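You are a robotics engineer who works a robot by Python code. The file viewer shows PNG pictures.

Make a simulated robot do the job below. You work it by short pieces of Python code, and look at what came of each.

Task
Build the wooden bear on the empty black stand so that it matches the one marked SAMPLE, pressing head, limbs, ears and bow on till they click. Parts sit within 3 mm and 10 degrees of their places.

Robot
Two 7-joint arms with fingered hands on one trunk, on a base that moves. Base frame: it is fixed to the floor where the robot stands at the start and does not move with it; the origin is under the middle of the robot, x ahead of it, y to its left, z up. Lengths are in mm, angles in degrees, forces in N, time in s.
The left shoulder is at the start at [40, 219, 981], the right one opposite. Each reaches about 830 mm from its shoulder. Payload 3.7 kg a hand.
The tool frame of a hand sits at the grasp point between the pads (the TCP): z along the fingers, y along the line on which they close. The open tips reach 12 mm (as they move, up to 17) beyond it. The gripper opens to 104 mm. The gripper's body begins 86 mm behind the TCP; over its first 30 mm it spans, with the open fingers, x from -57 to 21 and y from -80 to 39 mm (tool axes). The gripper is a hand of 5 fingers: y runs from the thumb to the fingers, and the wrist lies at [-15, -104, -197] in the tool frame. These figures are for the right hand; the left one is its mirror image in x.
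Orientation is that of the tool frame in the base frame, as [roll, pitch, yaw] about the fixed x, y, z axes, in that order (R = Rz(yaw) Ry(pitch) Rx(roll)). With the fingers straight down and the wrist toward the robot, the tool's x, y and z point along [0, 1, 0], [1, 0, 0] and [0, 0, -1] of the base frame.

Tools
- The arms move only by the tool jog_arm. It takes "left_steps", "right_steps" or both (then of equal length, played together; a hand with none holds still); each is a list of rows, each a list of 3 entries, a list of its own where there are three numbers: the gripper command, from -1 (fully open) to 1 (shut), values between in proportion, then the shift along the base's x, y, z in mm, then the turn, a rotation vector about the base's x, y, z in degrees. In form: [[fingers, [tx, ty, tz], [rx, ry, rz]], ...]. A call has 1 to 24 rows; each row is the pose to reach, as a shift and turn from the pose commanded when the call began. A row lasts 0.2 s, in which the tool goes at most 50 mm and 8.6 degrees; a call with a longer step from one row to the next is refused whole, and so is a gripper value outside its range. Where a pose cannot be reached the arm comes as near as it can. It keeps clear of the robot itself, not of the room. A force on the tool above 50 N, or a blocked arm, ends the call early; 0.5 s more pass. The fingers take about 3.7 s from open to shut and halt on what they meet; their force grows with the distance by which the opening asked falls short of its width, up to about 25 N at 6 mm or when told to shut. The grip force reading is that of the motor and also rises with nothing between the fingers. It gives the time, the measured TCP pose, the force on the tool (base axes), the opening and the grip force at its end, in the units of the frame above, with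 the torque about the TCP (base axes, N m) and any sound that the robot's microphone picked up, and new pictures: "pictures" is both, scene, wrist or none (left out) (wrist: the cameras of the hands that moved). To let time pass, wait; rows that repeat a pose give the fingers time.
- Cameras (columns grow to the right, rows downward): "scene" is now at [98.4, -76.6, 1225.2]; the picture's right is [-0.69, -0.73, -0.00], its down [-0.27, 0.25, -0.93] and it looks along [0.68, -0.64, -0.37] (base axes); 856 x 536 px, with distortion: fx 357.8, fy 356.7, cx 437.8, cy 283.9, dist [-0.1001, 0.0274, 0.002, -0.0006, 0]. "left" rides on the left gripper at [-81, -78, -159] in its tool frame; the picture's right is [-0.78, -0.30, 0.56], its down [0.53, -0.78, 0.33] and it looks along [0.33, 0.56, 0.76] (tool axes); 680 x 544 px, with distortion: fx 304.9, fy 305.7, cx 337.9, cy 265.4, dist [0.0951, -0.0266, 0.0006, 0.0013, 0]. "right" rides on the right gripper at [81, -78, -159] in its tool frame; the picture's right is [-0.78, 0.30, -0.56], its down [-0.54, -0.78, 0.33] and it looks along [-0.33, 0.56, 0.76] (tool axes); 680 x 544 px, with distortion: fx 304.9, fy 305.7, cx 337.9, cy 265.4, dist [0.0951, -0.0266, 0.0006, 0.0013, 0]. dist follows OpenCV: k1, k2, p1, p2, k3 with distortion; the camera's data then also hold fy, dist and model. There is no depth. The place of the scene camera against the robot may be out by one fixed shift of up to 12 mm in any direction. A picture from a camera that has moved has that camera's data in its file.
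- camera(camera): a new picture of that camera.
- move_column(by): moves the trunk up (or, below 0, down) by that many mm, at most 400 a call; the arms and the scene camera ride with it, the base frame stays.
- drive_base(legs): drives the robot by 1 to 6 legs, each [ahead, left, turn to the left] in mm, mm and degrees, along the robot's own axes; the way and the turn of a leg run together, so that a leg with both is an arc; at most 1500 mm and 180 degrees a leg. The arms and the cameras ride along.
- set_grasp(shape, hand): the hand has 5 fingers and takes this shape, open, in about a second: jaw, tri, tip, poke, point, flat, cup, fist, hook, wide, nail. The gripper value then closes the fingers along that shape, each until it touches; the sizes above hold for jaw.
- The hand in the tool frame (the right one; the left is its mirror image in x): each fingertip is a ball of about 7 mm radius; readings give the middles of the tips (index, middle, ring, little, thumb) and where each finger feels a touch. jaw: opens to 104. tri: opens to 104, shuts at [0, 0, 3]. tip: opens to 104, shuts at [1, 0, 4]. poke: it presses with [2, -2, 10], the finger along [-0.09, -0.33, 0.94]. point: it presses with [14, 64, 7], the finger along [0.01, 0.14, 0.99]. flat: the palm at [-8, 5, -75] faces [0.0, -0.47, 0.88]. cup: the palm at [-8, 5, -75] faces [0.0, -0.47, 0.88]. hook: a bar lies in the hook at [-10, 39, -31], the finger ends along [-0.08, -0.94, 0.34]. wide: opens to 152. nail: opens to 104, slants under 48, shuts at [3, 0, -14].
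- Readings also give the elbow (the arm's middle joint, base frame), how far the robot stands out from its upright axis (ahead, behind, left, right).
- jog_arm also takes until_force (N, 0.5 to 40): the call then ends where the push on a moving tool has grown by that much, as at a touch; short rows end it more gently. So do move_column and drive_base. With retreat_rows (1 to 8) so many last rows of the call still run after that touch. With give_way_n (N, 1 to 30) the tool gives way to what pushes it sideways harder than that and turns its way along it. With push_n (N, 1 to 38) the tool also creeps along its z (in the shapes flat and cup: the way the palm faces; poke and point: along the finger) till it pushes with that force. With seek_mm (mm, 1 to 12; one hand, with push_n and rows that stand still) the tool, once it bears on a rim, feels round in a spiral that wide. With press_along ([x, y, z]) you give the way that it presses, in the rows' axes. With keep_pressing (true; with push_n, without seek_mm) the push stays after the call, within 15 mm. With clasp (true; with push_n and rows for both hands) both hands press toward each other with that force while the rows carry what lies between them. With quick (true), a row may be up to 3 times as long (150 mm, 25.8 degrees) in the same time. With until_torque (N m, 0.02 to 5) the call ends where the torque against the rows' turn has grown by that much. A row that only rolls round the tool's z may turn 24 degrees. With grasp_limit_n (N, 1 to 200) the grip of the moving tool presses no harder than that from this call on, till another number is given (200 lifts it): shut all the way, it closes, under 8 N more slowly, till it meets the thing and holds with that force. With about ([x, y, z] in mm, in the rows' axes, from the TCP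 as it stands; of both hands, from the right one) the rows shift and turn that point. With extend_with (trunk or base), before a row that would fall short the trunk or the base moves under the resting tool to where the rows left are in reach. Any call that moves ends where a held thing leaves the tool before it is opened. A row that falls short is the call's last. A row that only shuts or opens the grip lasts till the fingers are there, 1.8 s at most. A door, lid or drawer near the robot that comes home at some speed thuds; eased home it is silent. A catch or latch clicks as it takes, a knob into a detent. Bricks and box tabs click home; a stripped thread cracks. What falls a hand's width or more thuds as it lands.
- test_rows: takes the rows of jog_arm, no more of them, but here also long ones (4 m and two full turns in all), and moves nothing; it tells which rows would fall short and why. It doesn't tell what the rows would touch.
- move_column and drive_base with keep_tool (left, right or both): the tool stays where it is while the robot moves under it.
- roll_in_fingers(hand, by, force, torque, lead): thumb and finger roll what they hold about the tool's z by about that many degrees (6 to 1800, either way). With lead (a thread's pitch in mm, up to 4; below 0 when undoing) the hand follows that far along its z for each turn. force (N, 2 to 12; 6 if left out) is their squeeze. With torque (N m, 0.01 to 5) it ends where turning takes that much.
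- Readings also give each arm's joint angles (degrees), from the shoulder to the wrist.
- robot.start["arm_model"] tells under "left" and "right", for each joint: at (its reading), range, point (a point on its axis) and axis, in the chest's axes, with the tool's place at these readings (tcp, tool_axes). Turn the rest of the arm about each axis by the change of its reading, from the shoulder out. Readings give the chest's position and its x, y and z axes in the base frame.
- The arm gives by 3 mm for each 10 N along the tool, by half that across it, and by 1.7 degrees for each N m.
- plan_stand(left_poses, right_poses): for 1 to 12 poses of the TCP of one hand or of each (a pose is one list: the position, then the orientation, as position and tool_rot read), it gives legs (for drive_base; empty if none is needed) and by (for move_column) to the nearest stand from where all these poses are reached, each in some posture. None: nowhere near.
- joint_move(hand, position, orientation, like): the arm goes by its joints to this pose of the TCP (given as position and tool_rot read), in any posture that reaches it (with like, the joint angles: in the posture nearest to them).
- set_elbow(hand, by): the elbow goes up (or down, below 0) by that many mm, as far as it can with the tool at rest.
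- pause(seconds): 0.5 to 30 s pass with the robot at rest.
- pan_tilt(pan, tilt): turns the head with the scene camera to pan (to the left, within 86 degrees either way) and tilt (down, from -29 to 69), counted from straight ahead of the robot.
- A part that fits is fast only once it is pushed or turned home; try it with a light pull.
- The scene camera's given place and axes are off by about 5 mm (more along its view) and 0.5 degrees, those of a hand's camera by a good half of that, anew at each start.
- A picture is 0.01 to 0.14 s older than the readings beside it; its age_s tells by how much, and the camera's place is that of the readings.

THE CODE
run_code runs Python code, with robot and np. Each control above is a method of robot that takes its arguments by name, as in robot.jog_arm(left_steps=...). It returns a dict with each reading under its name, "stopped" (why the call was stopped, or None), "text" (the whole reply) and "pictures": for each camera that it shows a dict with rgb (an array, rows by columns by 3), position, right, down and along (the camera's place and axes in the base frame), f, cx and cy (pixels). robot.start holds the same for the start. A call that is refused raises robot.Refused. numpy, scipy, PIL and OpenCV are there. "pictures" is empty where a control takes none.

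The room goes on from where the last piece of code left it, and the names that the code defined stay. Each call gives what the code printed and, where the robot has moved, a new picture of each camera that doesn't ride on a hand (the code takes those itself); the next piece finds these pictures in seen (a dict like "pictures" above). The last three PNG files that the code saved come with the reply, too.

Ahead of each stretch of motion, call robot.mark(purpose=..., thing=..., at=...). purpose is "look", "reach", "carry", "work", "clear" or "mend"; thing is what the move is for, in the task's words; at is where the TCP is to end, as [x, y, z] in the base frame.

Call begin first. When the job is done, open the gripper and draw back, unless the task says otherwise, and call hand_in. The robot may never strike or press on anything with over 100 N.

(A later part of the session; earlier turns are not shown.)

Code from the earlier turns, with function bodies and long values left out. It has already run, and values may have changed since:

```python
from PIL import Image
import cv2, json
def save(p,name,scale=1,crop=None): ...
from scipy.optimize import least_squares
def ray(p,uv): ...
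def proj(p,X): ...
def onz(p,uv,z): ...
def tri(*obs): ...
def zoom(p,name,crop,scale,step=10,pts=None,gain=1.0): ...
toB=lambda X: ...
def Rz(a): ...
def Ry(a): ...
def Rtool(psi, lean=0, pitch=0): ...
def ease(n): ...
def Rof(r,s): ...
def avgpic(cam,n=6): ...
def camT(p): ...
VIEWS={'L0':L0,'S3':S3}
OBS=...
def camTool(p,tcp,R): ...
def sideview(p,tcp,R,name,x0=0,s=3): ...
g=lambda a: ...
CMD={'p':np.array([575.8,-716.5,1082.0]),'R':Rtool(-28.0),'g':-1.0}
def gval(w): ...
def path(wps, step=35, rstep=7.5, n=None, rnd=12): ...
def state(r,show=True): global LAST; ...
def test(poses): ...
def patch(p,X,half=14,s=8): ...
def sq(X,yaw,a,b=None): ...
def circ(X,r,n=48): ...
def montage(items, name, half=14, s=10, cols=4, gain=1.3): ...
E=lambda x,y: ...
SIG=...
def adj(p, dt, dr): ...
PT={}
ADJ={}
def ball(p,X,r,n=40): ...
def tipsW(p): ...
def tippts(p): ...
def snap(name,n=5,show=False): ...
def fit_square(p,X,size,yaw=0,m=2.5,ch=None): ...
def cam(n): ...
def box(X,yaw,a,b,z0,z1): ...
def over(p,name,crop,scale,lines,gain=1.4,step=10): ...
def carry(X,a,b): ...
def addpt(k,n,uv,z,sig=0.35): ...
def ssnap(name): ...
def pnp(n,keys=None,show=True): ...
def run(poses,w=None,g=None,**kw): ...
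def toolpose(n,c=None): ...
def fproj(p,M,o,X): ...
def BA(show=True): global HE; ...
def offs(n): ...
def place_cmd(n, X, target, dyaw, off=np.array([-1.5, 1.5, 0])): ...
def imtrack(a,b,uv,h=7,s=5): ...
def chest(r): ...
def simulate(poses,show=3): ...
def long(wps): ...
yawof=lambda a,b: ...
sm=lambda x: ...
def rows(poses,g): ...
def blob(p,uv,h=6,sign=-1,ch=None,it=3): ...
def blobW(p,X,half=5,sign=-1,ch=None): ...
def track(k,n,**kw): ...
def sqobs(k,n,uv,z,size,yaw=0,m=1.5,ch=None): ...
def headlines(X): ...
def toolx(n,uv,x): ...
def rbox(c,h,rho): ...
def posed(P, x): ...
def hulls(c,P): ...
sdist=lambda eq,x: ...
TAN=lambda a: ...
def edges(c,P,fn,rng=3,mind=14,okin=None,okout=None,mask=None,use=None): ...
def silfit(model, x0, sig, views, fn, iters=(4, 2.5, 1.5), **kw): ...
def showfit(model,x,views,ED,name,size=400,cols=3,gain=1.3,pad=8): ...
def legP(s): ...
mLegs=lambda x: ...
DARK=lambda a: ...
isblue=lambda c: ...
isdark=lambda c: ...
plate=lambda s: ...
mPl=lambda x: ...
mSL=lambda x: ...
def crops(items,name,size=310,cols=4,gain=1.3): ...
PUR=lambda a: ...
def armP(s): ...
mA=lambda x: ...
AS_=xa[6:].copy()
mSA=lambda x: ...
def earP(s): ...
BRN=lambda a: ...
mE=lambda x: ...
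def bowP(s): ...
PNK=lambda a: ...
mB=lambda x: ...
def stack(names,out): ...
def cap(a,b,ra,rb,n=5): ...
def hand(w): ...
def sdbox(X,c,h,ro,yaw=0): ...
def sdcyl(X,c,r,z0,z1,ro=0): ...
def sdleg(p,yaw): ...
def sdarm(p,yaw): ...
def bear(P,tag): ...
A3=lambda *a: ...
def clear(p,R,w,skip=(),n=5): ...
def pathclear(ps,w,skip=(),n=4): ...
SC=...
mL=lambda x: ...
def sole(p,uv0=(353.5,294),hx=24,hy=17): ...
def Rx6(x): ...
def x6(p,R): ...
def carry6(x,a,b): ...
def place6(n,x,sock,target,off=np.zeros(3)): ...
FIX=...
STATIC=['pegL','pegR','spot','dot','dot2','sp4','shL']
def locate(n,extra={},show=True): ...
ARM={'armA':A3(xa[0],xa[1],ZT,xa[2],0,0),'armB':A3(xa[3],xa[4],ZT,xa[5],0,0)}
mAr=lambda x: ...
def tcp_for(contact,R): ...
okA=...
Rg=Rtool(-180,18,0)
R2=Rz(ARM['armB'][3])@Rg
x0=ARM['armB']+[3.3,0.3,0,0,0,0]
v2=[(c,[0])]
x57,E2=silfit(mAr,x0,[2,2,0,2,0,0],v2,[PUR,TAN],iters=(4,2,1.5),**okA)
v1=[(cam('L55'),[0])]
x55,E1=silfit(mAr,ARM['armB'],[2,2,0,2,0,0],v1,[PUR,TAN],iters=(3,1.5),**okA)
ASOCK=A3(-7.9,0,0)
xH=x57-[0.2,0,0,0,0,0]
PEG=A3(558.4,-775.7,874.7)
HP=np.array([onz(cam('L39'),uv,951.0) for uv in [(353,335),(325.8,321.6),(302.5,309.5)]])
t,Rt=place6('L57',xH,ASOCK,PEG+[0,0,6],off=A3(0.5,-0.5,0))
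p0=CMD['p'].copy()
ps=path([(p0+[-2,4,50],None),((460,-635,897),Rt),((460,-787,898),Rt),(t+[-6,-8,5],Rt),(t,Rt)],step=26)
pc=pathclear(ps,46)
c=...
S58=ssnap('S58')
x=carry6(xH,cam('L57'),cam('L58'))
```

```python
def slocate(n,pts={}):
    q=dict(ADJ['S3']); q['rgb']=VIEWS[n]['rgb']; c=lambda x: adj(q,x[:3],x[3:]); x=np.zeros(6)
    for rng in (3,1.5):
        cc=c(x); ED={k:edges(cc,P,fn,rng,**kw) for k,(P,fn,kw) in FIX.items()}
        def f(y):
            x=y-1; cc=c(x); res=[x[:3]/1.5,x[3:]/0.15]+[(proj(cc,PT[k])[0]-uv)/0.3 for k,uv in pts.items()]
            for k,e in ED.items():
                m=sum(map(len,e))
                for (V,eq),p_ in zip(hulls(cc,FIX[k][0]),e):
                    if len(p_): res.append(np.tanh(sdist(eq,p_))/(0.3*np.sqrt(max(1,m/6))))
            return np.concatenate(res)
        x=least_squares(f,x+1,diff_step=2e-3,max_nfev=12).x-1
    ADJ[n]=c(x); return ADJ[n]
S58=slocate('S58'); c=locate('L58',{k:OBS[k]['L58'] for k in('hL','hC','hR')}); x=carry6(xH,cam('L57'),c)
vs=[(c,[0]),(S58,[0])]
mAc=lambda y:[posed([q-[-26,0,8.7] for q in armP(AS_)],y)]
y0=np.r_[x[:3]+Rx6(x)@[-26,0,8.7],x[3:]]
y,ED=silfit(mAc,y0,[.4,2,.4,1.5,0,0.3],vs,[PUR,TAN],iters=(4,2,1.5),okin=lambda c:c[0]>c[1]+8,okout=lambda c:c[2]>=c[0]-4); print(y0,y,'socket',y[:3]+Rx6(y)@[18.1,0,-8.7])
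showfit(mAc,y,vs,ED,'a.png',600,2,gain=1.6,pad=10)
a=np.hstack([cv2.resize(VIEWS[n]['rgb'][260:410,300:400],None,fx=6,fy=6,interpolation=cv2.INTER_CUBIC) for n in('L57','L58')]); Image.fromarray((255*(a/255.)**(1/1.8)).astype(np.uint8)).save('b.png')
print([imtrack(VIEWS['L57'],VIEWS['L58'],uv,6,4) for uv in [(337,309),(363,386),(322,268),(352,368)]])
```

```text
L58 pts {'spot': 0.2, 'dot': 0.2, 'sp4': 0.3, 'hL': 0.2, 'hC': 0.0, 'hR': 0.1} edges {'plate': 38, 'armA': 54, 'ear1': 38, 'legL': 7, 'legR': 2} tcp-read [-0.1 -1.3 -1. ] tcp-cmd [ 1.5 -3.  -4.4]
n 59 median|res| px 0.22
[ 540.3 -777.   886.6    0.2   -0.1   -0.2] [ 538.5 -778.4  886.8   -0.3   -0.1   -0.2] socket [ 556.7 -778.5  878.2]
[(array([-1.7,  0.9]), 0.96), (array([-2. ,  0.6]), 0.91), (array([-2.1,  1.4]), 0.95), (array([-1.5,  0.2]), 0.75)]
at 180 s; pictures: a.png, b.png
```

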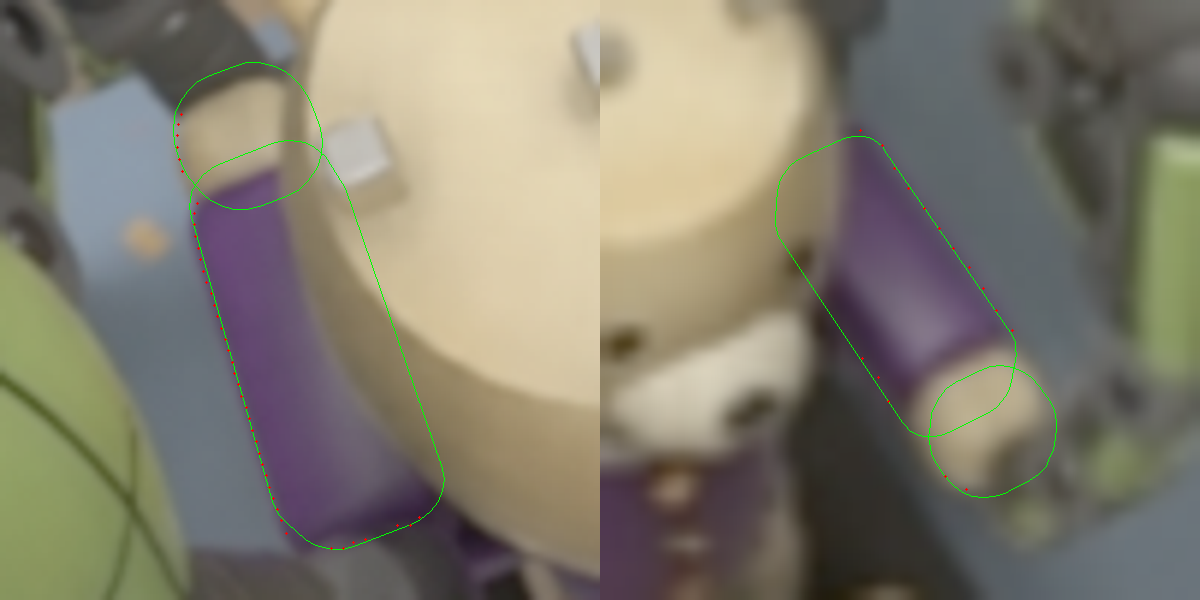

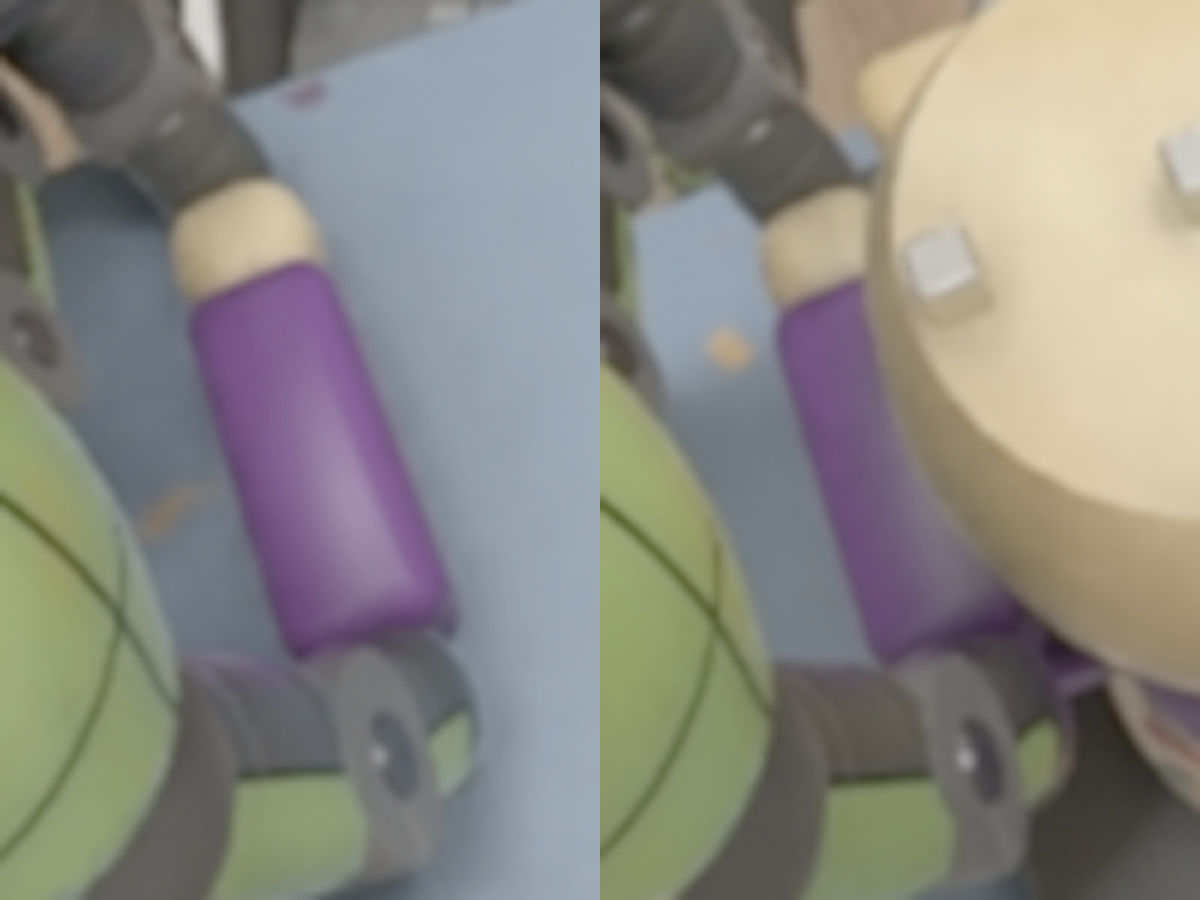

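```python
def inhand_shift(n0,n,uvs,X0,thr=0.8):
    # mean image shift of held features -> shift in the tool's x,y plane, world axes at view n
    ds=[imtrack(VIEWS[n0],VIEWS[n],uv,6,4) for uv in uvs]; good=[d for d,q in ds if q>thr]
    d=np.mean(good,0); c=cam(n); X=carry(X0,cam(n0),c); o,v=ray(c,proj(c,X)[0]+d); z=VIEWS[n]['R'][:,2]
    print('  in-hand px',[(d.round(1).tolist(),q) for d,q in ds]); return o+v*((X-o)@z)/(v@z)-X
UVS=[(337,309),(363,386)]
def sock_now(n,n0,xH,sock,uvs):
    S0=xH[:3]+Rx6(xH)@sock; return carry(S0,cam(n0),cam(n))+inhand_shift(n0,n,uvs,S0)
STATIC+=['hL','hC','hR']
for k in ('hL','hC','hR'): OBS[k]={'L58':OBS[k]['L58'],'L39':OBS[k]['L39']}
S_=sock_now('L58','L57',xH,ASOCK,UVS); print(S_); e=PEG-S_
r=run([(CMD['p']+[e[0],e[1],-1],CMD['R'])]); snap('L59'); locate('L59'); S_=sock_now('L59','L57',xH,ASOCK,UVS); print(S_); e=PEG-S_
if np.linalg.norm(e[:2])<1.8:
    t=CMD['p']+e*[1,1,0]
    r=run([(t-[0,0,d],CMD['R']) for d in np.arange(0.3,14,1.5)],until_force=3.5)
    snap('L60'); c=locate('L60'); print('socket',sock_now('L60','L57',xH,ASOCK,UVS)); zoom(c,'a.png',(290,250,450,420),5,gain=1.6)
```

```text
in-hand px [([-1.7, 0.9], 0.96), ([-2.0, 0.6], 0.91)]
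[ 558.3 -778.2  877.6]
t 180.9 stopped: None | tcp [ 539.7 -774.7  889.9] d [-0.2  0.5 -2.8] drot [0.1 0.3 0.4] | F [-0.2 -0.1 -0.7] T [  5.  19. -10.] gap 43.5 grip 18.1
   q [77.2, -9.1, -94.4, 40.4, 117.8, -101.5, -94.2] elbow [ 571.3 -570.  1131.5] tips [[1.0, 29.2, 4.0], [8.2, -2.6, -57.6], [25.8, -5.5, -64.7], [37.3, -6.1, -70.3], [0.7, -32.0, 3.5]]
   > left_touch: [[2.0, 24.9, 3.8], -, -, -, [1.2, -27.7, 3.4]]
   > left joints allow a turn about the tool's z of: [10.0, -220.0]
L59 pts {'dot': 0.2, 'sp4': 0.3, 'hL': 0.2, 'hC': 0.2, 'hR': 0.4} edges {'plate': 42, 'armA': 52, 'ear1': 38, 'legL': 9, 'legR': 2} tcp-read [ 0.3 -1.3  0.3] tcp-cmd [ 0.1 -0.9 -2.5]
  in-hand px [([-2.6, 0.8], 0.7), ([-2.1, 0.7], 0.94)]
[ 558.1 -774.5  876.5]
t 182.5 stopped: stopped in row 6 (left hand): the force on the tool changed by as much as was asked; the commanded pose now lies on the row's line, as far along as the tool got | tcp [ 541.8 -777.4  886.5] d [ 1.7 -1.   0. ] drot [0.1 0.3 0.4] | F [ 0.7  0.  -0.1] T [-17.  14.   0.] gap 43.5 grip 17.7
   q [76.8, -10.0, -94.3, 38.4, 117.3, -101.8, -95.1] elbow [ 567.9 -573.2 1131.9] tips [[1.0, 29.2, 4.0], [8.2, -2.6, -57.6], [25.8, -5.5, -64.7], [37.3, -6.1, -70.3], [0.7, -32.0, 3.5]]
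   > left_touch: [[2.7, 25.5, 3.9], -, -, -, [1.2, -26.9, 3.4]]
   > left joints allow a turn about the tool's z of: [10.0, -220.0]
   > stopped in row 6 (left hand): the force on the tool changed by as much as was asked; the commanded pose now lies on the row's line, as far along as the tool got
L60 pts {'spot': 0.2, 'dot': 0.2, 'sp4': 0.2, 'hL': 0.7, 'hC': 0.3, 'hR': 2.6} edges {'plate': 37, 'armA': 54, 'ear1': 39, 'legL': 2, 'legR': 1} tcp-read [-0.9 -0.2 -0.1] tcp-cmd [ 0.7 -1.2 -0.1]
  in-hand px [([-2.8, 1.1], 0.78), ([-2.1, 0.7], 0.94)]
socket [ 558.9 -776.5  873.8]
at 183 s; pictures: scene, a.png
```

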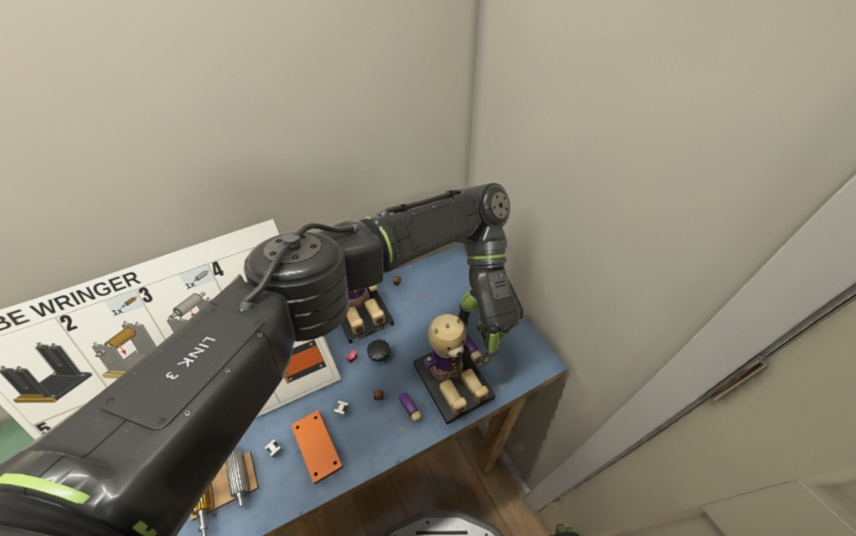

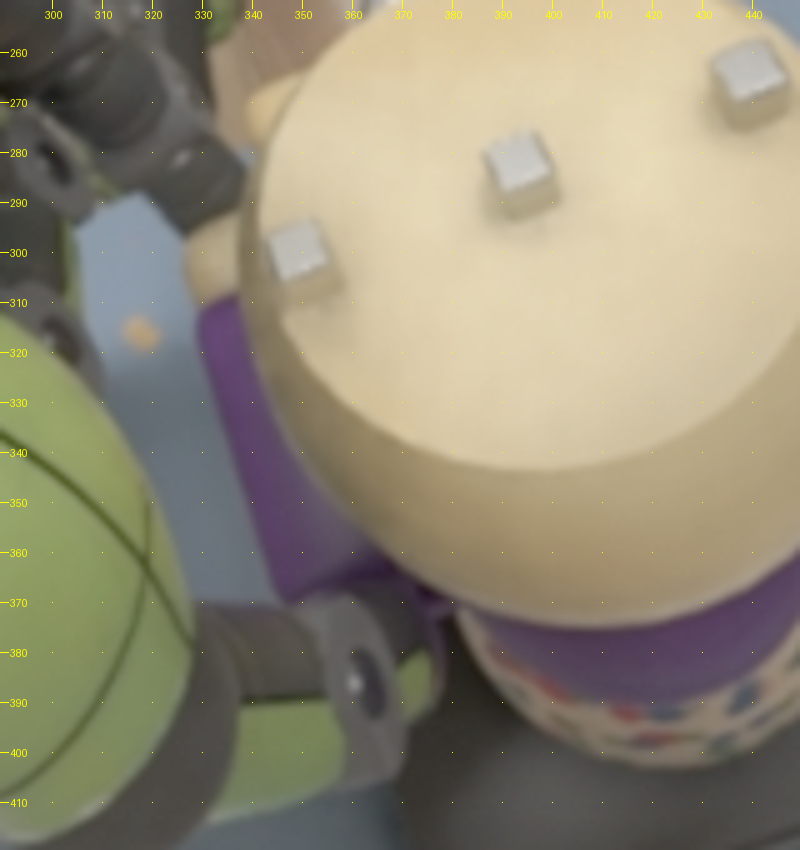

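```python
robot.mark(purpose='work',thing='arm',at=list(toB(CMD['p']-[0,0,6])))
t=CMD['p'].copy()
r=run([(t+A3(-0.5,0.8,0)*s,CMD['R']) for s in (0.5,1,1,1,1,1)],push_n=3,press_along=[0,0,-1])
snap('L61'); c=locate('L61'); print('socket',sock_now('L61','L57',xH,ASOCK,[(363,386),(322,268)])); zoom(c,'a.png',(290,250,450,420),5,gain=1.6)
```

```text
t 184.0 stopped: None | tcp [ 540.7 -775.4  881.3] d [1.1 0.2 0. ] drot [0.1 0.3 0.4] | F [-0.1 -0.8  2.3] T [ -7. -29.  10.] gap 43.5 grip 17.9
   q [76.2, -10.0, -94.4, 38.3, 116.8, -101.5, -95.5] elbow [ 562.5 -569.  1127.3] tips [[1.0, 29.2, 4.0], [8.2, -2.6, -57.6], [25.8, -5.5, -64.7], [37.3, -6.1, -70.3], [0.7, -32.0, 3.5]]
   > left_mean force: [0.09, -0.21, 0.01]
   > left_touch: [[1.7, 26.5, 4.3], -, -, -, [1.9, -26.9, 2.5]]
   > left joints allow a turn about the tool's z of: [10.0, -220.0]
L61 pts {'dot': 0.2, 'sp4': 0.3, 'hL': 0.6, 'hC': 0.5, 'hR': 4.9} edges {'plate': 39, 'armA': 53, 'ear1': 38, 'legL': 0, 'legR': 0} tcp-read [-0.2 -0.4  1.3] tcp-cmd [ 0.9 -0.2  1.3]
  in-hand px [([-2.2, 0.9], 0.93), ([-2.1, 1.2], 0.95)]
socket [ 558.4 -775.6  868.1]
at 184 s; pictures: scene, a.png
```

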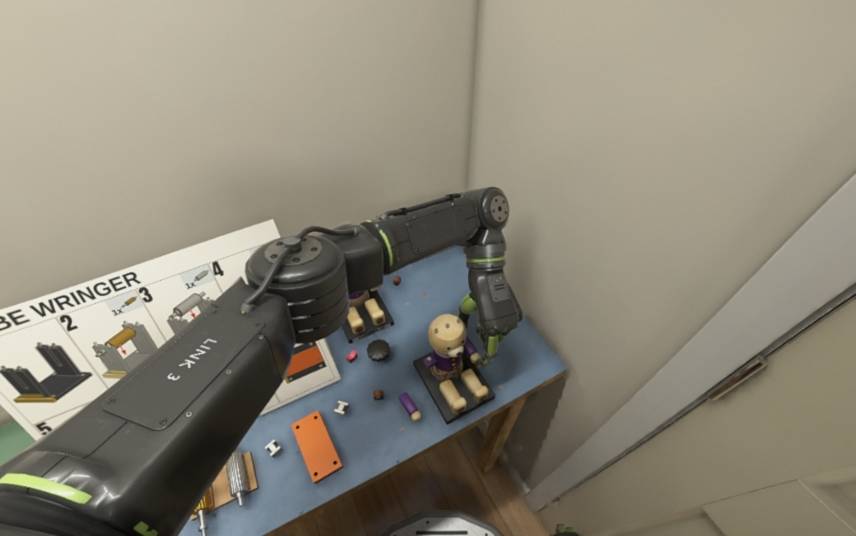

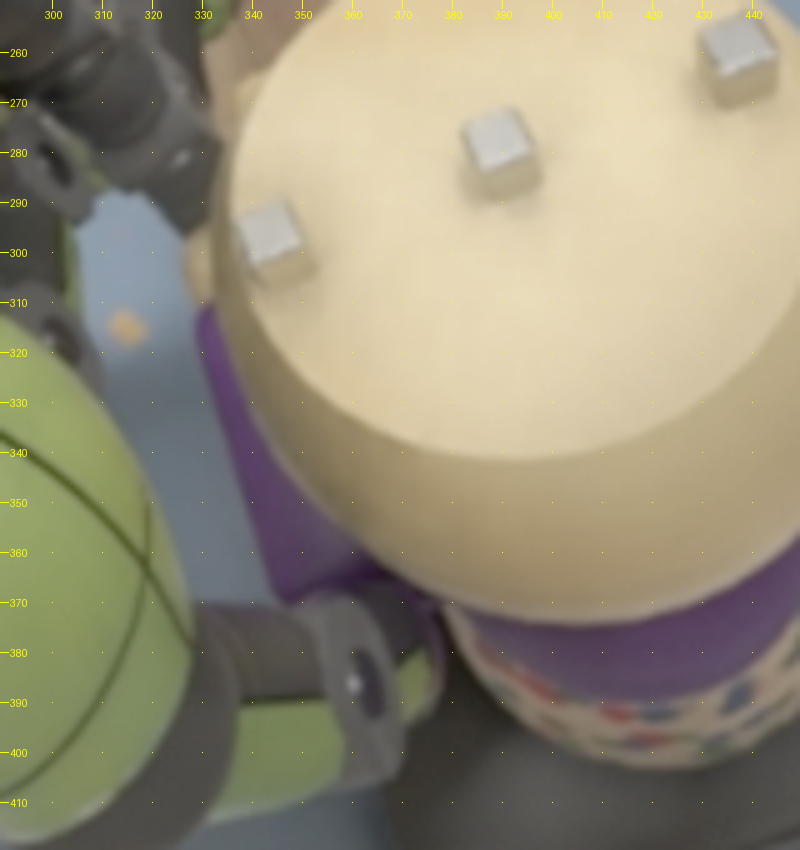

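```python
STATIC.remove('hR')
tn=CMD['p'].copy()
r=run([(tn-[0,0,d],CMD['R']) for d in (1.2,2.4,3.6,4.8)],until_force=8)
snap('L62'); c=locate('L62'); print('socket',sock_now('L62','L57',xH,ASOCK,[(363,386),(322,268)]))
```

```text
t 185.0 stopped: None | tcp [ 541.6 -777.5  878.6] d [ 1.9 -2.   2.1] drot [-0.   0.3  0.3] | F [ 0.2 -2.5  6.6] T [ 20. -46. -20.] gap 43.5 grip 18.1
   q [76.0, -10.3, -94.4, 37.6, 116.6, -101.5, -95.9] elbow [ 566.9 -573.7 1125.6] tips [[1.0, 29.2, 4.0], [8.2, -2.6, -57.6], [25.8, -5.5, -64.7], [37.3, -6.1, -70.3], [0.7, -32.0, 3.5]]
   > left_touch: [[0.7, 26.3, 4.2], -, -, -, [1.1, -27.3, 3.3]]
   > left joints allow a turn about the tool's z of: [10.0, -220.0]
   > heard: snap
L62 pts {'dot': 0.1, 'sp4': 0.3, 'hL': 0.3, 'hC': 0.1} edges {'plate': 39, 'armA': 55, 'ear1': 40, 'legL': 0, 'legR': 0} tcp-read [0.9 0.4 0.3] tcp-cmd [ 2.9 -1.5  2.4]
  in-hand px [([-1.6, 0.1], 0.86), ([-2.2, 1.1], 0.94)]
socket [ 558.2 -775.9  866.2]
at 185 s; pictures: scene
```

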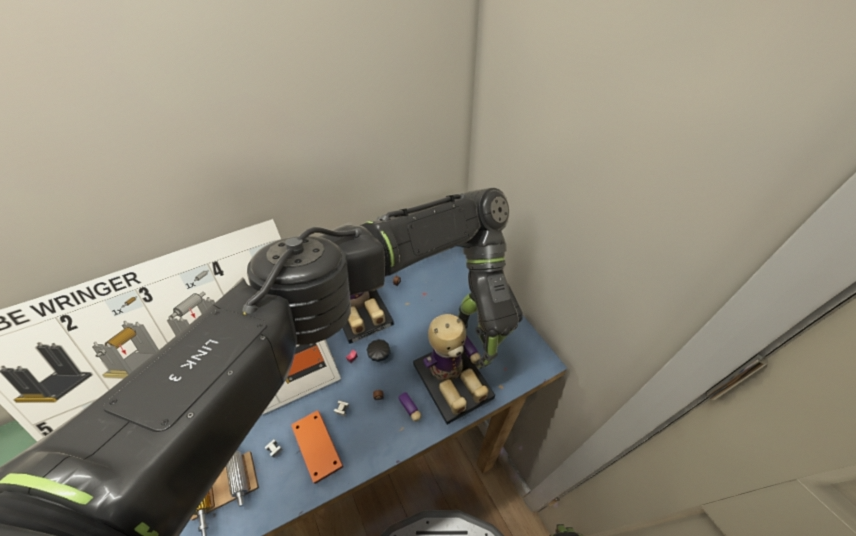

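```python
robot.mark(purpose='clear',thing='arm',at=list(toB(tn+[-10,-8,95])))
r=run([(tn+[0,-0.4,-2.2],CMD['R'])]*3,g=[1,gval(63),gval(63)])
SC['armR']=sdarm(A3(566.3,-775.7,867.3),0); FIX['armR']=(posed(armP(AS_),[566.3,-775.7,867.3,0]),[PUR,TAN],dict(okout=lambda c:isblue(c) or isdark(c),okin=lambda c:c[0]>c[1]+12))
x=ARM['armA']; Rg=Rtool(0,26,-1); R2=Rz(x[3])@Rg; cg=x[:3]+Rz(x[3])@[-26,0,10.3]; tg=tcp_for(cg,R2); p0=CMD['p'].copy()
wps=[(p0+[-1,-8,22],CMD['R']),(p0+[-6,-14,48],CMD['R']),((525,-785,985),Rtool(-155,14)),((520,-700,990),Rtool(-80,10)),((520,-645,950),Rtool(-25,20)),(tg+[0,6,70],R2),(tg+[0,0,26],R2)]
ps=path(wps,step=26,rstep=8.2); pc=pathclear(ps,64); print(len(ps),pc)
if 'pop' not in r['text'] and pc[0][0]>1.5 and test(long(wps)):
    k=len(ps)-24
    r=run(ps[:k]); robot.mark(purpose='reach',thing='arm',at=list(toB(tg))); r=run(ps[k:])
    snap('L63'); c=locate('L63'); save(c,'l.png',1.5)
```

```text
t 186.7 stopped: None | tcp [ 541.8 -775.7  878.4] d [ 2.2  0.2 -0.7] drot [0.1 0.3 0.4] | F [-0.1  0.1 -0.3] T [ 0.  0. 10.] gap 63.2 grip 0.0
   q [75.9, -10.1, -94.4, 37.8, 116.5, -101.4, -95.8] elbow [ 564.2 -574.3 1125.8] tips [[0.1, 38.7, 3.5], [8.4, -2.9, -49.3], [24.2, -5.4, -56.4], [36.6, -8.8, -63.2], [-0.1, -40.4, 2.9]]
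   > left_mean force: [-0.06, 0.01, -0.15]
   > left joints allow a turn about the tool's z of: [10.0, -220.0]
28 [(4.4, 3, 'ttip', 'head'), (5.5, 0, 'ttip', 'armR'), (7.5, 0, 'itip', 'armR'), (7.7, 0, 'ttip', 'stubs')]
left hand would fall short: row 5, 6 (row 5: joint 4 at its end (1 is at the shoulder); short by 15.0 mm and 12.0 degrees; another posture of the arm reaches the last pose; with extend_with the robot looks for a place from which the rows are in reach)
at 187 s; pictures: scene
```

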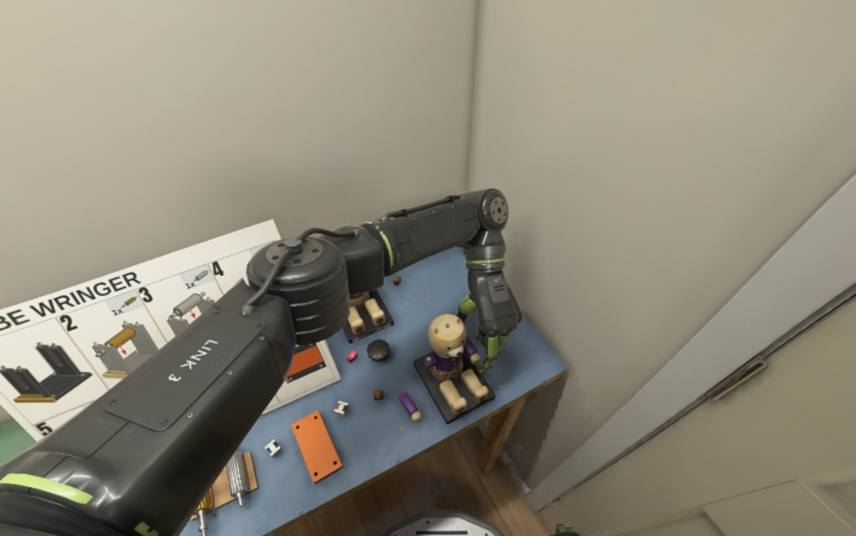

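```python
for lean in (26,23,20):
    Rg=Rtool(0,lean,-1); R2=Rz(x[3])@Rg; tg=tcp_for(cg,R2); th=tcp_for([540.5,-708.5,889],Rg)
    wps=[(p0+[-1,-8,22],CMD['R']),(p0+[-6,-14,48],CMD['R']),((530,-785,982),Rtool(-155,12)),((540,-730,984),Rtool(-70,2)),((535,-682,975),Rtool(-20,2)),((527,-660,920),Rtool(4,9)),(tg+[0,0,55],Rtool(x[3],lean-4,-1)),(tg+[0,0,24],R2)]
    nxt=[(tg,R2),(tg+[2,-6,45],R2),(th+[-4,14,2],Rg),(th,Rg),(th-[0,0,16],Rg),(th+[0,10,10],Rg)]
    ok=test(long(wps+nxt)); ps=path(wps,step=26,rstep=8.2); pc=pathclear(ps,64); print(lean,len(ps),pc,clear(th,Rg,46,n=2))
    if ok: break
if ok and pc[0][0]>1.5:
    k=len(ps)-24
    r=run(ps[:k]); robot.mark(purpose='reach',thing='arm',at=list(toB(tg))); r=run(ps[k:])
    snap('L63'); c=locate('L63'); save(c,'l.png',1.5)
```

```text
every row is in reach
26 29 [(4.7, 3, 'ttip', 'head'), (5.5, 0, 'ttip', 'armR'), (7.5, 0, 'itip', 'armR'), (7.7, 0, 'ttip', 'stubs')] [(5.9, 'itip', 'torso'), (6.9, 'index', 'head')]
t 188.3 stopped: None | tcp [ 533.9 -786.6  973.5] d [ 3.3 -0.7  1.1] drot [0.2 0.  0.1] | F [-0.4  0.1 -0.5] T [ -5. -19.  30.] gap 63.2 grip 0.1
   q [83.6, 4.0, -86.8, 63.3, 121.9, -89.0, -68.2] elbow [ 615.7 -512.7 1168. ] tips [[0.1, 38.7, 3.5], [9.3, -3.7, -47.7], [24.9, -7.3, -54.9], [37.5, -8.9, -61.1], [-0.1, -40.4, 2.9]]
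   > left joints allow a turn about the tool's z of: [40.0, -210.0]
t 193.5 stopped: None | tcp [ 526.8 -650.6  838.4] d [3.1 1.2 1. ] drot [-0.1 -0.1  0.2] | F [-0.5  0.2 -0.4] T [19. -5. 20.] gap 63.2 grip 0.0
   q [67.4, 26.4, -117.4, 132.1, 11.6, -101.0, 159.7] elbow [ 630.1 -379.7 1080.5] tips [[0.1, 38.7, 3.5], [9.3, -3.7, -47.7], [24.9, -7.3, -54.9], [37.5, -8.9, -61.1], [-0.1, -40.4, 2.9]]
   > left joints allow a turn about the tool's z of: [140.0, -40.0]
L63 pts {} edges {'plate': 181, 'splate': 105, 'armA': 79, 'ear1': 0, 'ear2': 21, 'legL': 117, 'legR': 151, 'armR': 57} tcp-read [0.3 0.5 0.2] tcp-cmd [3.4 1.7 1.2]
at 193 s; pictures: scene, l.png
```

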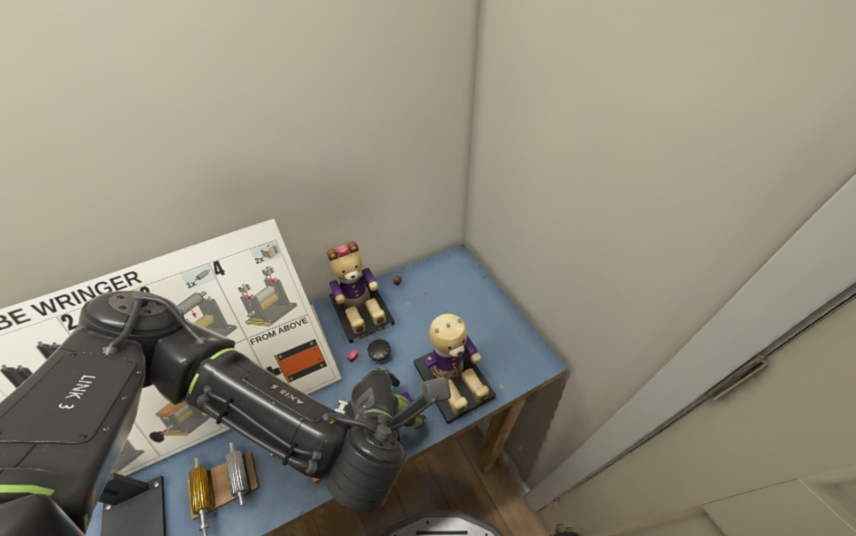

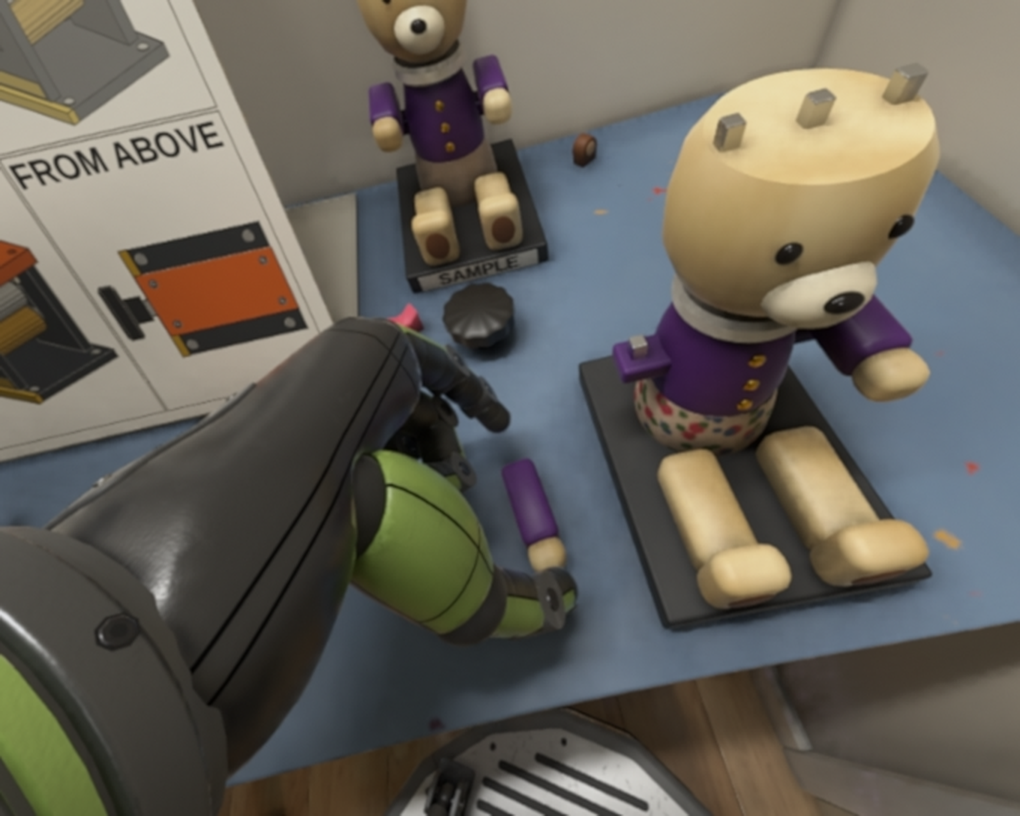

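```python
o=offs('L63'); CMD['p']=CMD['p']+A3(2.5,0.5,0); o=o-A3(2.5,0.5,0)
t=tg+0.4*R2[:,1]-o*[1,1,0.5]; p0=CMD['p'].copy()
r=run([(A3(t[0],t[1],p0[2]+(t[2]-p0[2])*s),CMD['R']) for s in (0.35,0.7,0.9,1)],w=60)
snap('L64'); c=locate('L64'); p,R=toolpose('L64'); e=tcp_for(cg,R)+0.4*R[:,1]-p; print('to go',e)
if r.get('left_touch'): e[2]=1.0
else: e[2]=max(e[2],-0.5)
if np.linalg.norm(e)<3:
    r=run([(CMD['p']+e,CMD['R'])]*2,g=1,grasp_limit_n=18)
    if r['left_gripper_force']<12 and abs(r['left_wrist_force'][2])<2.5: r=run([(CMD['p'],CMD['R'])],g=1)
    snap('L65'); FIX.pop('armA'); c=locate('L65'); okA=dict(okin=lambda c:c[0]>c[1]+8,okout=lambda c:c[2]>c[0]+4)
    v1=[(cam('L64'),[0])]; x64,E1=silfit(mAr,ARM['armA'],[2,2,0,2,0,0],v1,[PUR,TAN],iters=(3,1.5),**okA); v2=[(c,[0])]; x65,E2=silfit(mAr,ARM['armA'],[2,2,0,2,0,0],v2,[PUR,TAN],iters=(4,2,1.5),**okA); print(ARM['armA'],x64,x65)
    showfit(mAr,x65,v1+v2,E1+E2,'b.png',600,2,gain=1.5,pad=25)
```

```text
t 195.3 stopped: None | tcp [ 522.5 -652.9  813.5] d [-0.7  0.1  0.7] drot [-0.1 -0.2  0.1] | F [ 0.2 -0.7  0.6] T [-12.  -7.  30.] gap 60.0 grip 0.0
   q [58.9, 27.5, -113.4, 128.1, 5.1, -100.0, 154.6] elbow [ 612.9 -368.4 1043.9] tips [[-0.5, 36.8, 4.3], [9.3, -3.7, -47.7], [24.9, -7.3, -54.9], [36.3, -8.5, -62.2], [-0.3, -37.6, 3.1]]
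   > left_touch: [[5.6, 38.9, 10.9], -, -, -, -]
   > left joints allow a turn about the tool's z of: [150.0, -40.0]
L64 pts {} edges {'plate': 195, 'splate': 110, 'armA': 44, 'ear1': 0, 'ear2': 17, 'legL': 126, 'legR': 134, 'armR': 49} tcp-read [-0.  -0.1 -0.3] tcp-cmd [-0.7  0.   0.4]
to go [1.5 1.2 0.2]
t 196.2 stopped: None | tcp [ 524.  -653.3  812.9] d [-0.8 -1.4 -0.9] drot [-0.1 -0.1  0.2] | F [-0.1  0.2 -0.2] T [  8. -53. -10.] gap 48.9 grip 17.8
   q [57.6, 28.3, -111.9, 128.2, 4.3, -99.9, 153.0] elbow [ 612.8 -358.7 1042. ] tips [[0.0, 30.6, 3.5], [10.0, -2.7, -47.4], [24.9, -7.3, -54.9], [35.6, -7.7, -62.0], [0.2, -34.0, 3.1]]
   > left_touch: [[-0.6, 25.4, 4.0], -, -, -, [0.5, -26.8, 3.1]]
   > left joints allow a turn about the tool's z of: [140.0, -40.0]
L65 pts {} edges {'plate': 193, 'splate': 111, 'ear1': 0, 'ear2': 15, 'legL': 123, 'legR': 162, 'armR': 53} tcp-read [ 1.  -1.3  0.6] tcp-cmd [ 0.2 -2.7 -0.4]
n 85 median|res| px 0.2
n 80 median|res| px 0.19
[ 549.4 -650.4  800.     7.3    0.     0. ] [ 549.8 -650.6  800.     6.9    0.     0. ] [ 547.9 -650.3  800.     7.6    0.     0. ]
at 196 s; pictures: scene, b.png
```

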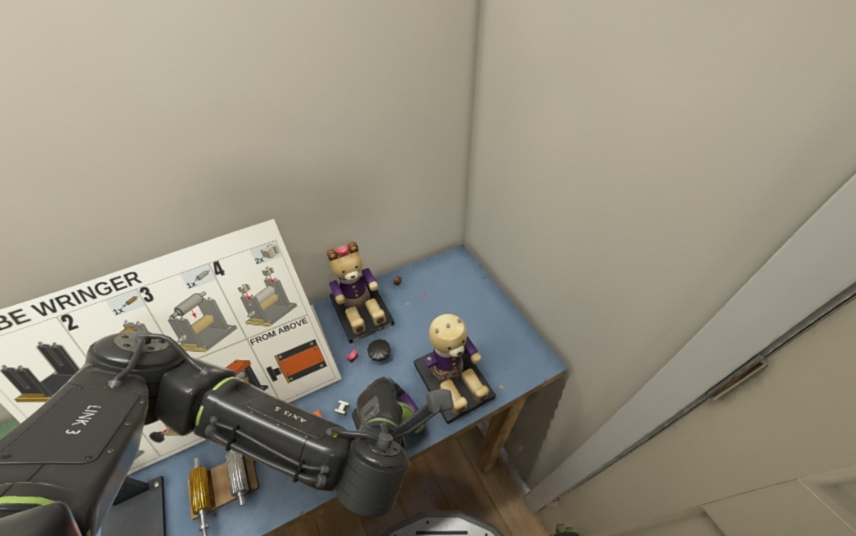

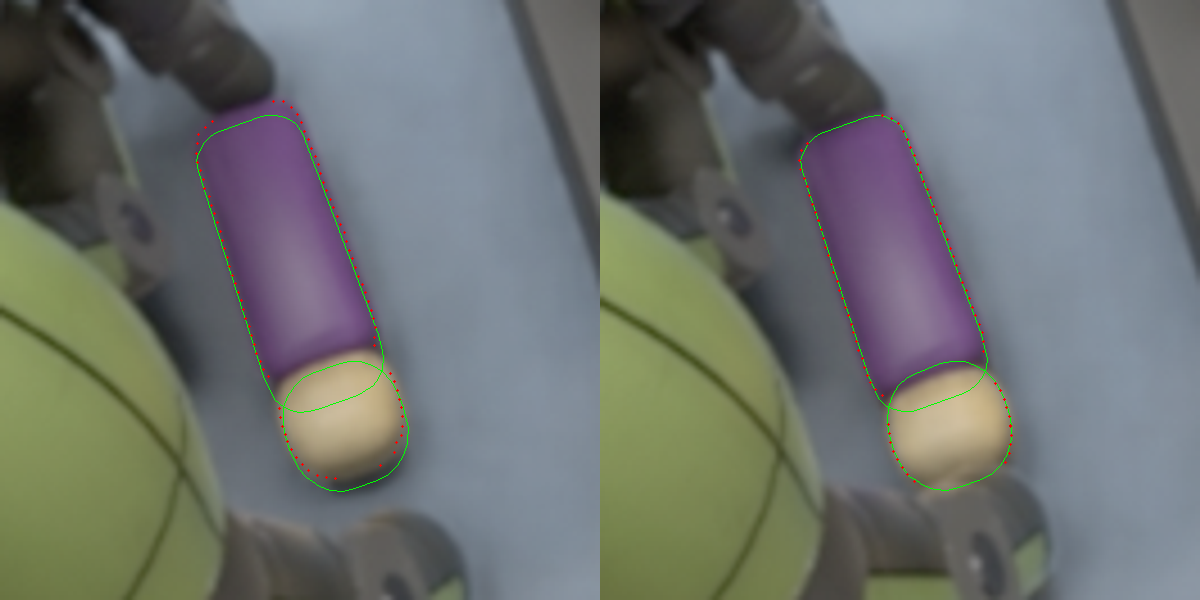

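```python
import inspect
SC.pop('armA',None)
print(x65, 'xH' in globals() and xH, 'PEG' in globals() and PEG)
xH=np.array(x65,float)-[0.2,0,0,0,0,0]
PEG=np.array([558.6,-708.5,874.7])
t,Rt=place6('L65',xH,np.array(ASOCK),PEG+[0,0,6],np.array([0.2,-1.5,-0.4]))
print(t,Rt, offs('L65'))
ps=path([(CMD['p']+[2,-6,45],None),(t+[-4,14,2],Rt),(t,Rt)],step=22,rnd=10)
for p,R in ps: print(p)
print(test(ps), pathclear(ps,49))
for k in ['L58','L59','L60','L61','L62','L63','L64','L65']:
    if k in ADJ: print(k,VIEWS[k]['cmd'][0],offs(k))
save(VIEWS['L65'],'a.png',1.5)
```

```text
[ 547.9 -650.3  800.     7.6    0.     0. ] [ 522.7 -606.3  800.     3.6    0.     0. ] [ 558.4 -775.7  874.7]
[ 543.3 -708.2  894.6] [[-0.   1.  -0. ]
 [ 0.9 -0.  -0.4]
 [-0.4 -0.  -0.9]] [ 0.2 -2.7 -0.4]
[ 525.2 -653.1  823.3]
[ 526.  -655.6  842.1]
[ 527.6 -660.2  859.8]
[ 531.7 -672.1  873.6]
[ 536.1 -684.9  886.9]
[ 540.7 -699.4  895.3]
[ 543.3 -708.2  894.6]
every row is in reach
True [(5.9, 6, 'itip', 'torso'), (6.1, 6, 'itip', 'head'), (6.8, 6, 'index', 'head'), (8.5, 5, 'itip', 'stubs')]
L58 [ 539.8 -777.7  893.7] [ 1.5 -3.  -4.4]
L59 [ 539.8 -775.2  892.7] [ 0.1 -0.9 -2.5]
L60 [ 540.1 -776.3  886.5] [ 0.7 -1.2 -0.1]
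L61 [ 539.6 -775.5  881.3] [ 0.9 -0.2  1.3]
L62 [ 539.6 -775.5  876.5] [ 2.9 -1.5  2.4]
L63 [ 523.7 -651.9  837.4] [3.4 1.7 1.2]
L64 [ 523.2 -653.   812.8] [-0.7  0.   0.4]
L65 [ 524.8 -651.8  813.8] [ 0.2 -2.7 -0.4]
at 196 s; pictures: scene, a.png
```

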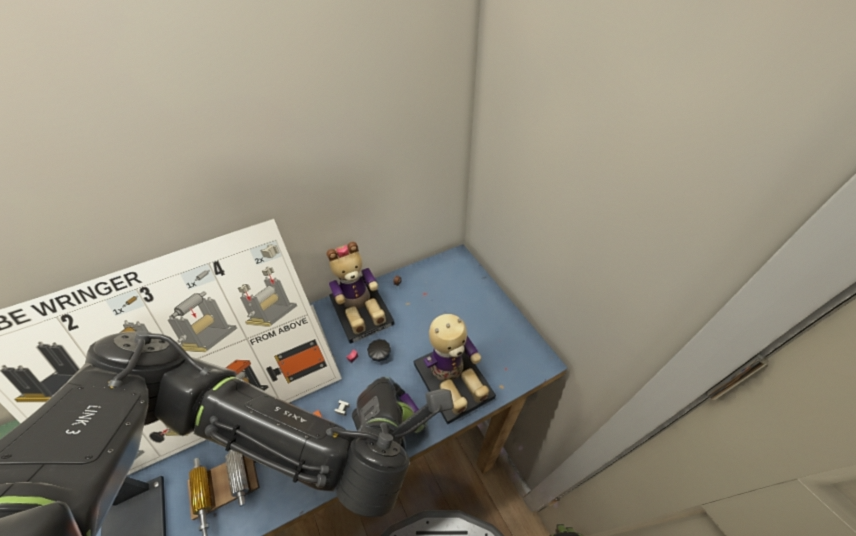

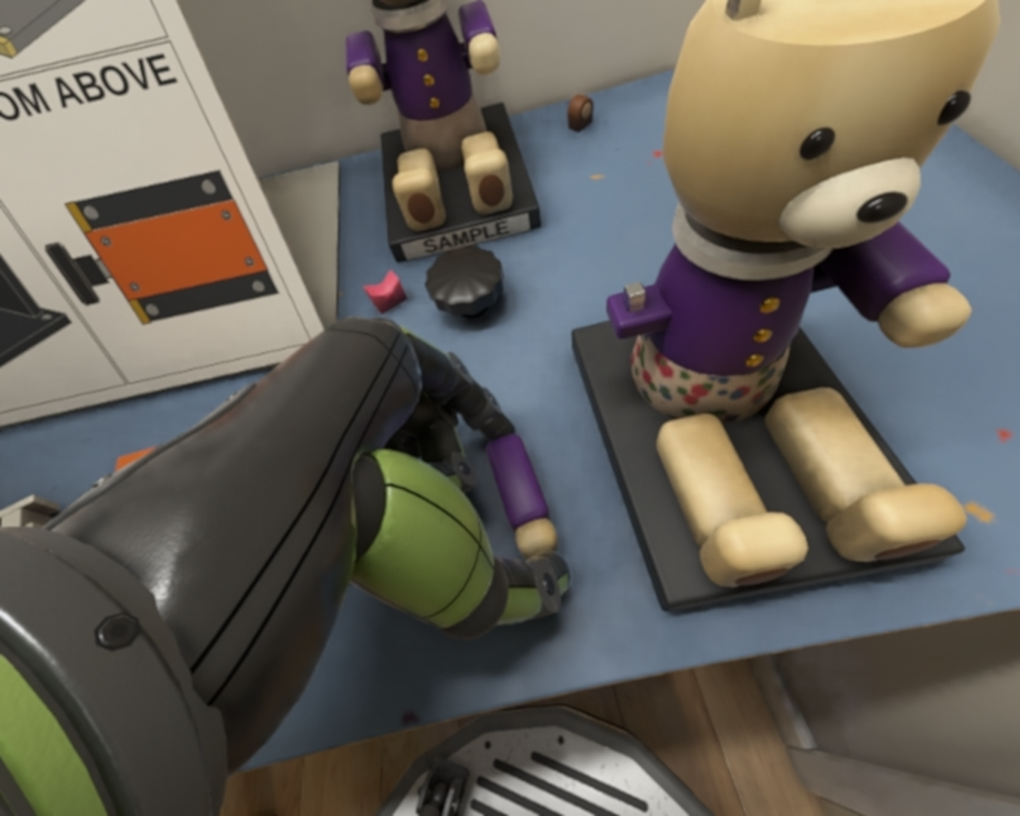

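```python
robot.mark(purpose='carry',thing='second arm of the bear',at=list(toB(t-[0,0,13])))
ps=path([(CMD['p']+[2,-6,47],None),(t+[-4,15,3],Rt),(t,Rt)],step=18,rnd=10)
r=run(ps,pictures='none')
snap('L66'); locate('L66')
S0=xH[:3]+Rx6(xH)@np.array(ASOCK)
uvs=[proj(cam('L65'),xH[:3]+Rx6(xH)@np.array(q))[0] for q in [(-2,-6,13),(-33,-6,6),(-44,-6,3),(-33,6,13)]]
print(uvs)
print(sock_now('L66','L65',xH,np.array(ASOCK),uvs), carry6(xH,cam('L65'),cam('L66')))
save(VIEWS['L66'],'a.png',1.5)
xx=carry6(xH,cam('L65'),cam('L66'))
uv=proj(cam('L66'),PEG)[0].astype(int)
over(cam('L66'),'b.png',(uv[0]-60,uv[1]-70,uv[0]+80,uv[1]+70),7,[sq(PEG,0,4.3),sq(xx[:3]+Rx6(xx)@np.array(ASOCK),0,4.3)])
```

```text
t 198.3 stopped: None | tcp [ 542.3 -709.9  893.4] d [-1.  -1.7 -1.2] drot [ 0.1 -0.1  0.1] | F [-0.4  0.2  0.3] T [ 22. -36.  20.] gap 44.9 grip 18.0
   q [67.7, 25.7, -100.6, 129.7, 19.3, -97.6, 141.0] elbow [ 630.3 -385.1 1087. ] tips [[-1.2, 29.7, 3.9], [9.4, -2.3, -58.1], [24.9, -5.7, -64.8], [36.4, -5.4, -70.4], [-0.4, -31.3, 2.7]]
   > left_touch: [[-0.5, 26.4, 4.6], -, -, -, [-0.3, -26.6, 3.1]]
   > left joints allow a turn about the tool's z of: [360.0, -50.0]
L66 pts {'spot': 0.2, 'sp4': 0.2} edges {'plate': 107, 'splate': 52, 'ear1': 0, 'ear2': 20, 'legL': 86, 'legR': 113, 'armR': 56} tcp-read [-0.1 -0.  -0.2] tcp-cmd [-1.1 -1.7 -1.4]
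[array([343.3, 291.5]), array([360.1, 337.8]), array([366.7, 356.1]), array([340.5, 340.7])]
  in-hand px [([-7.3, 4.1], 0.7), ([-1.6, -0.5], 0.55), ([2.2, -0.0], 0.94), ([0.6, -1.5], 0.87)]
[ 558.6 -711.1  880.8] [ 566.6 -710.1  880.2   -0.     0.5    0.4]
at 198 s; pictures: scene, a.png, b.png
```

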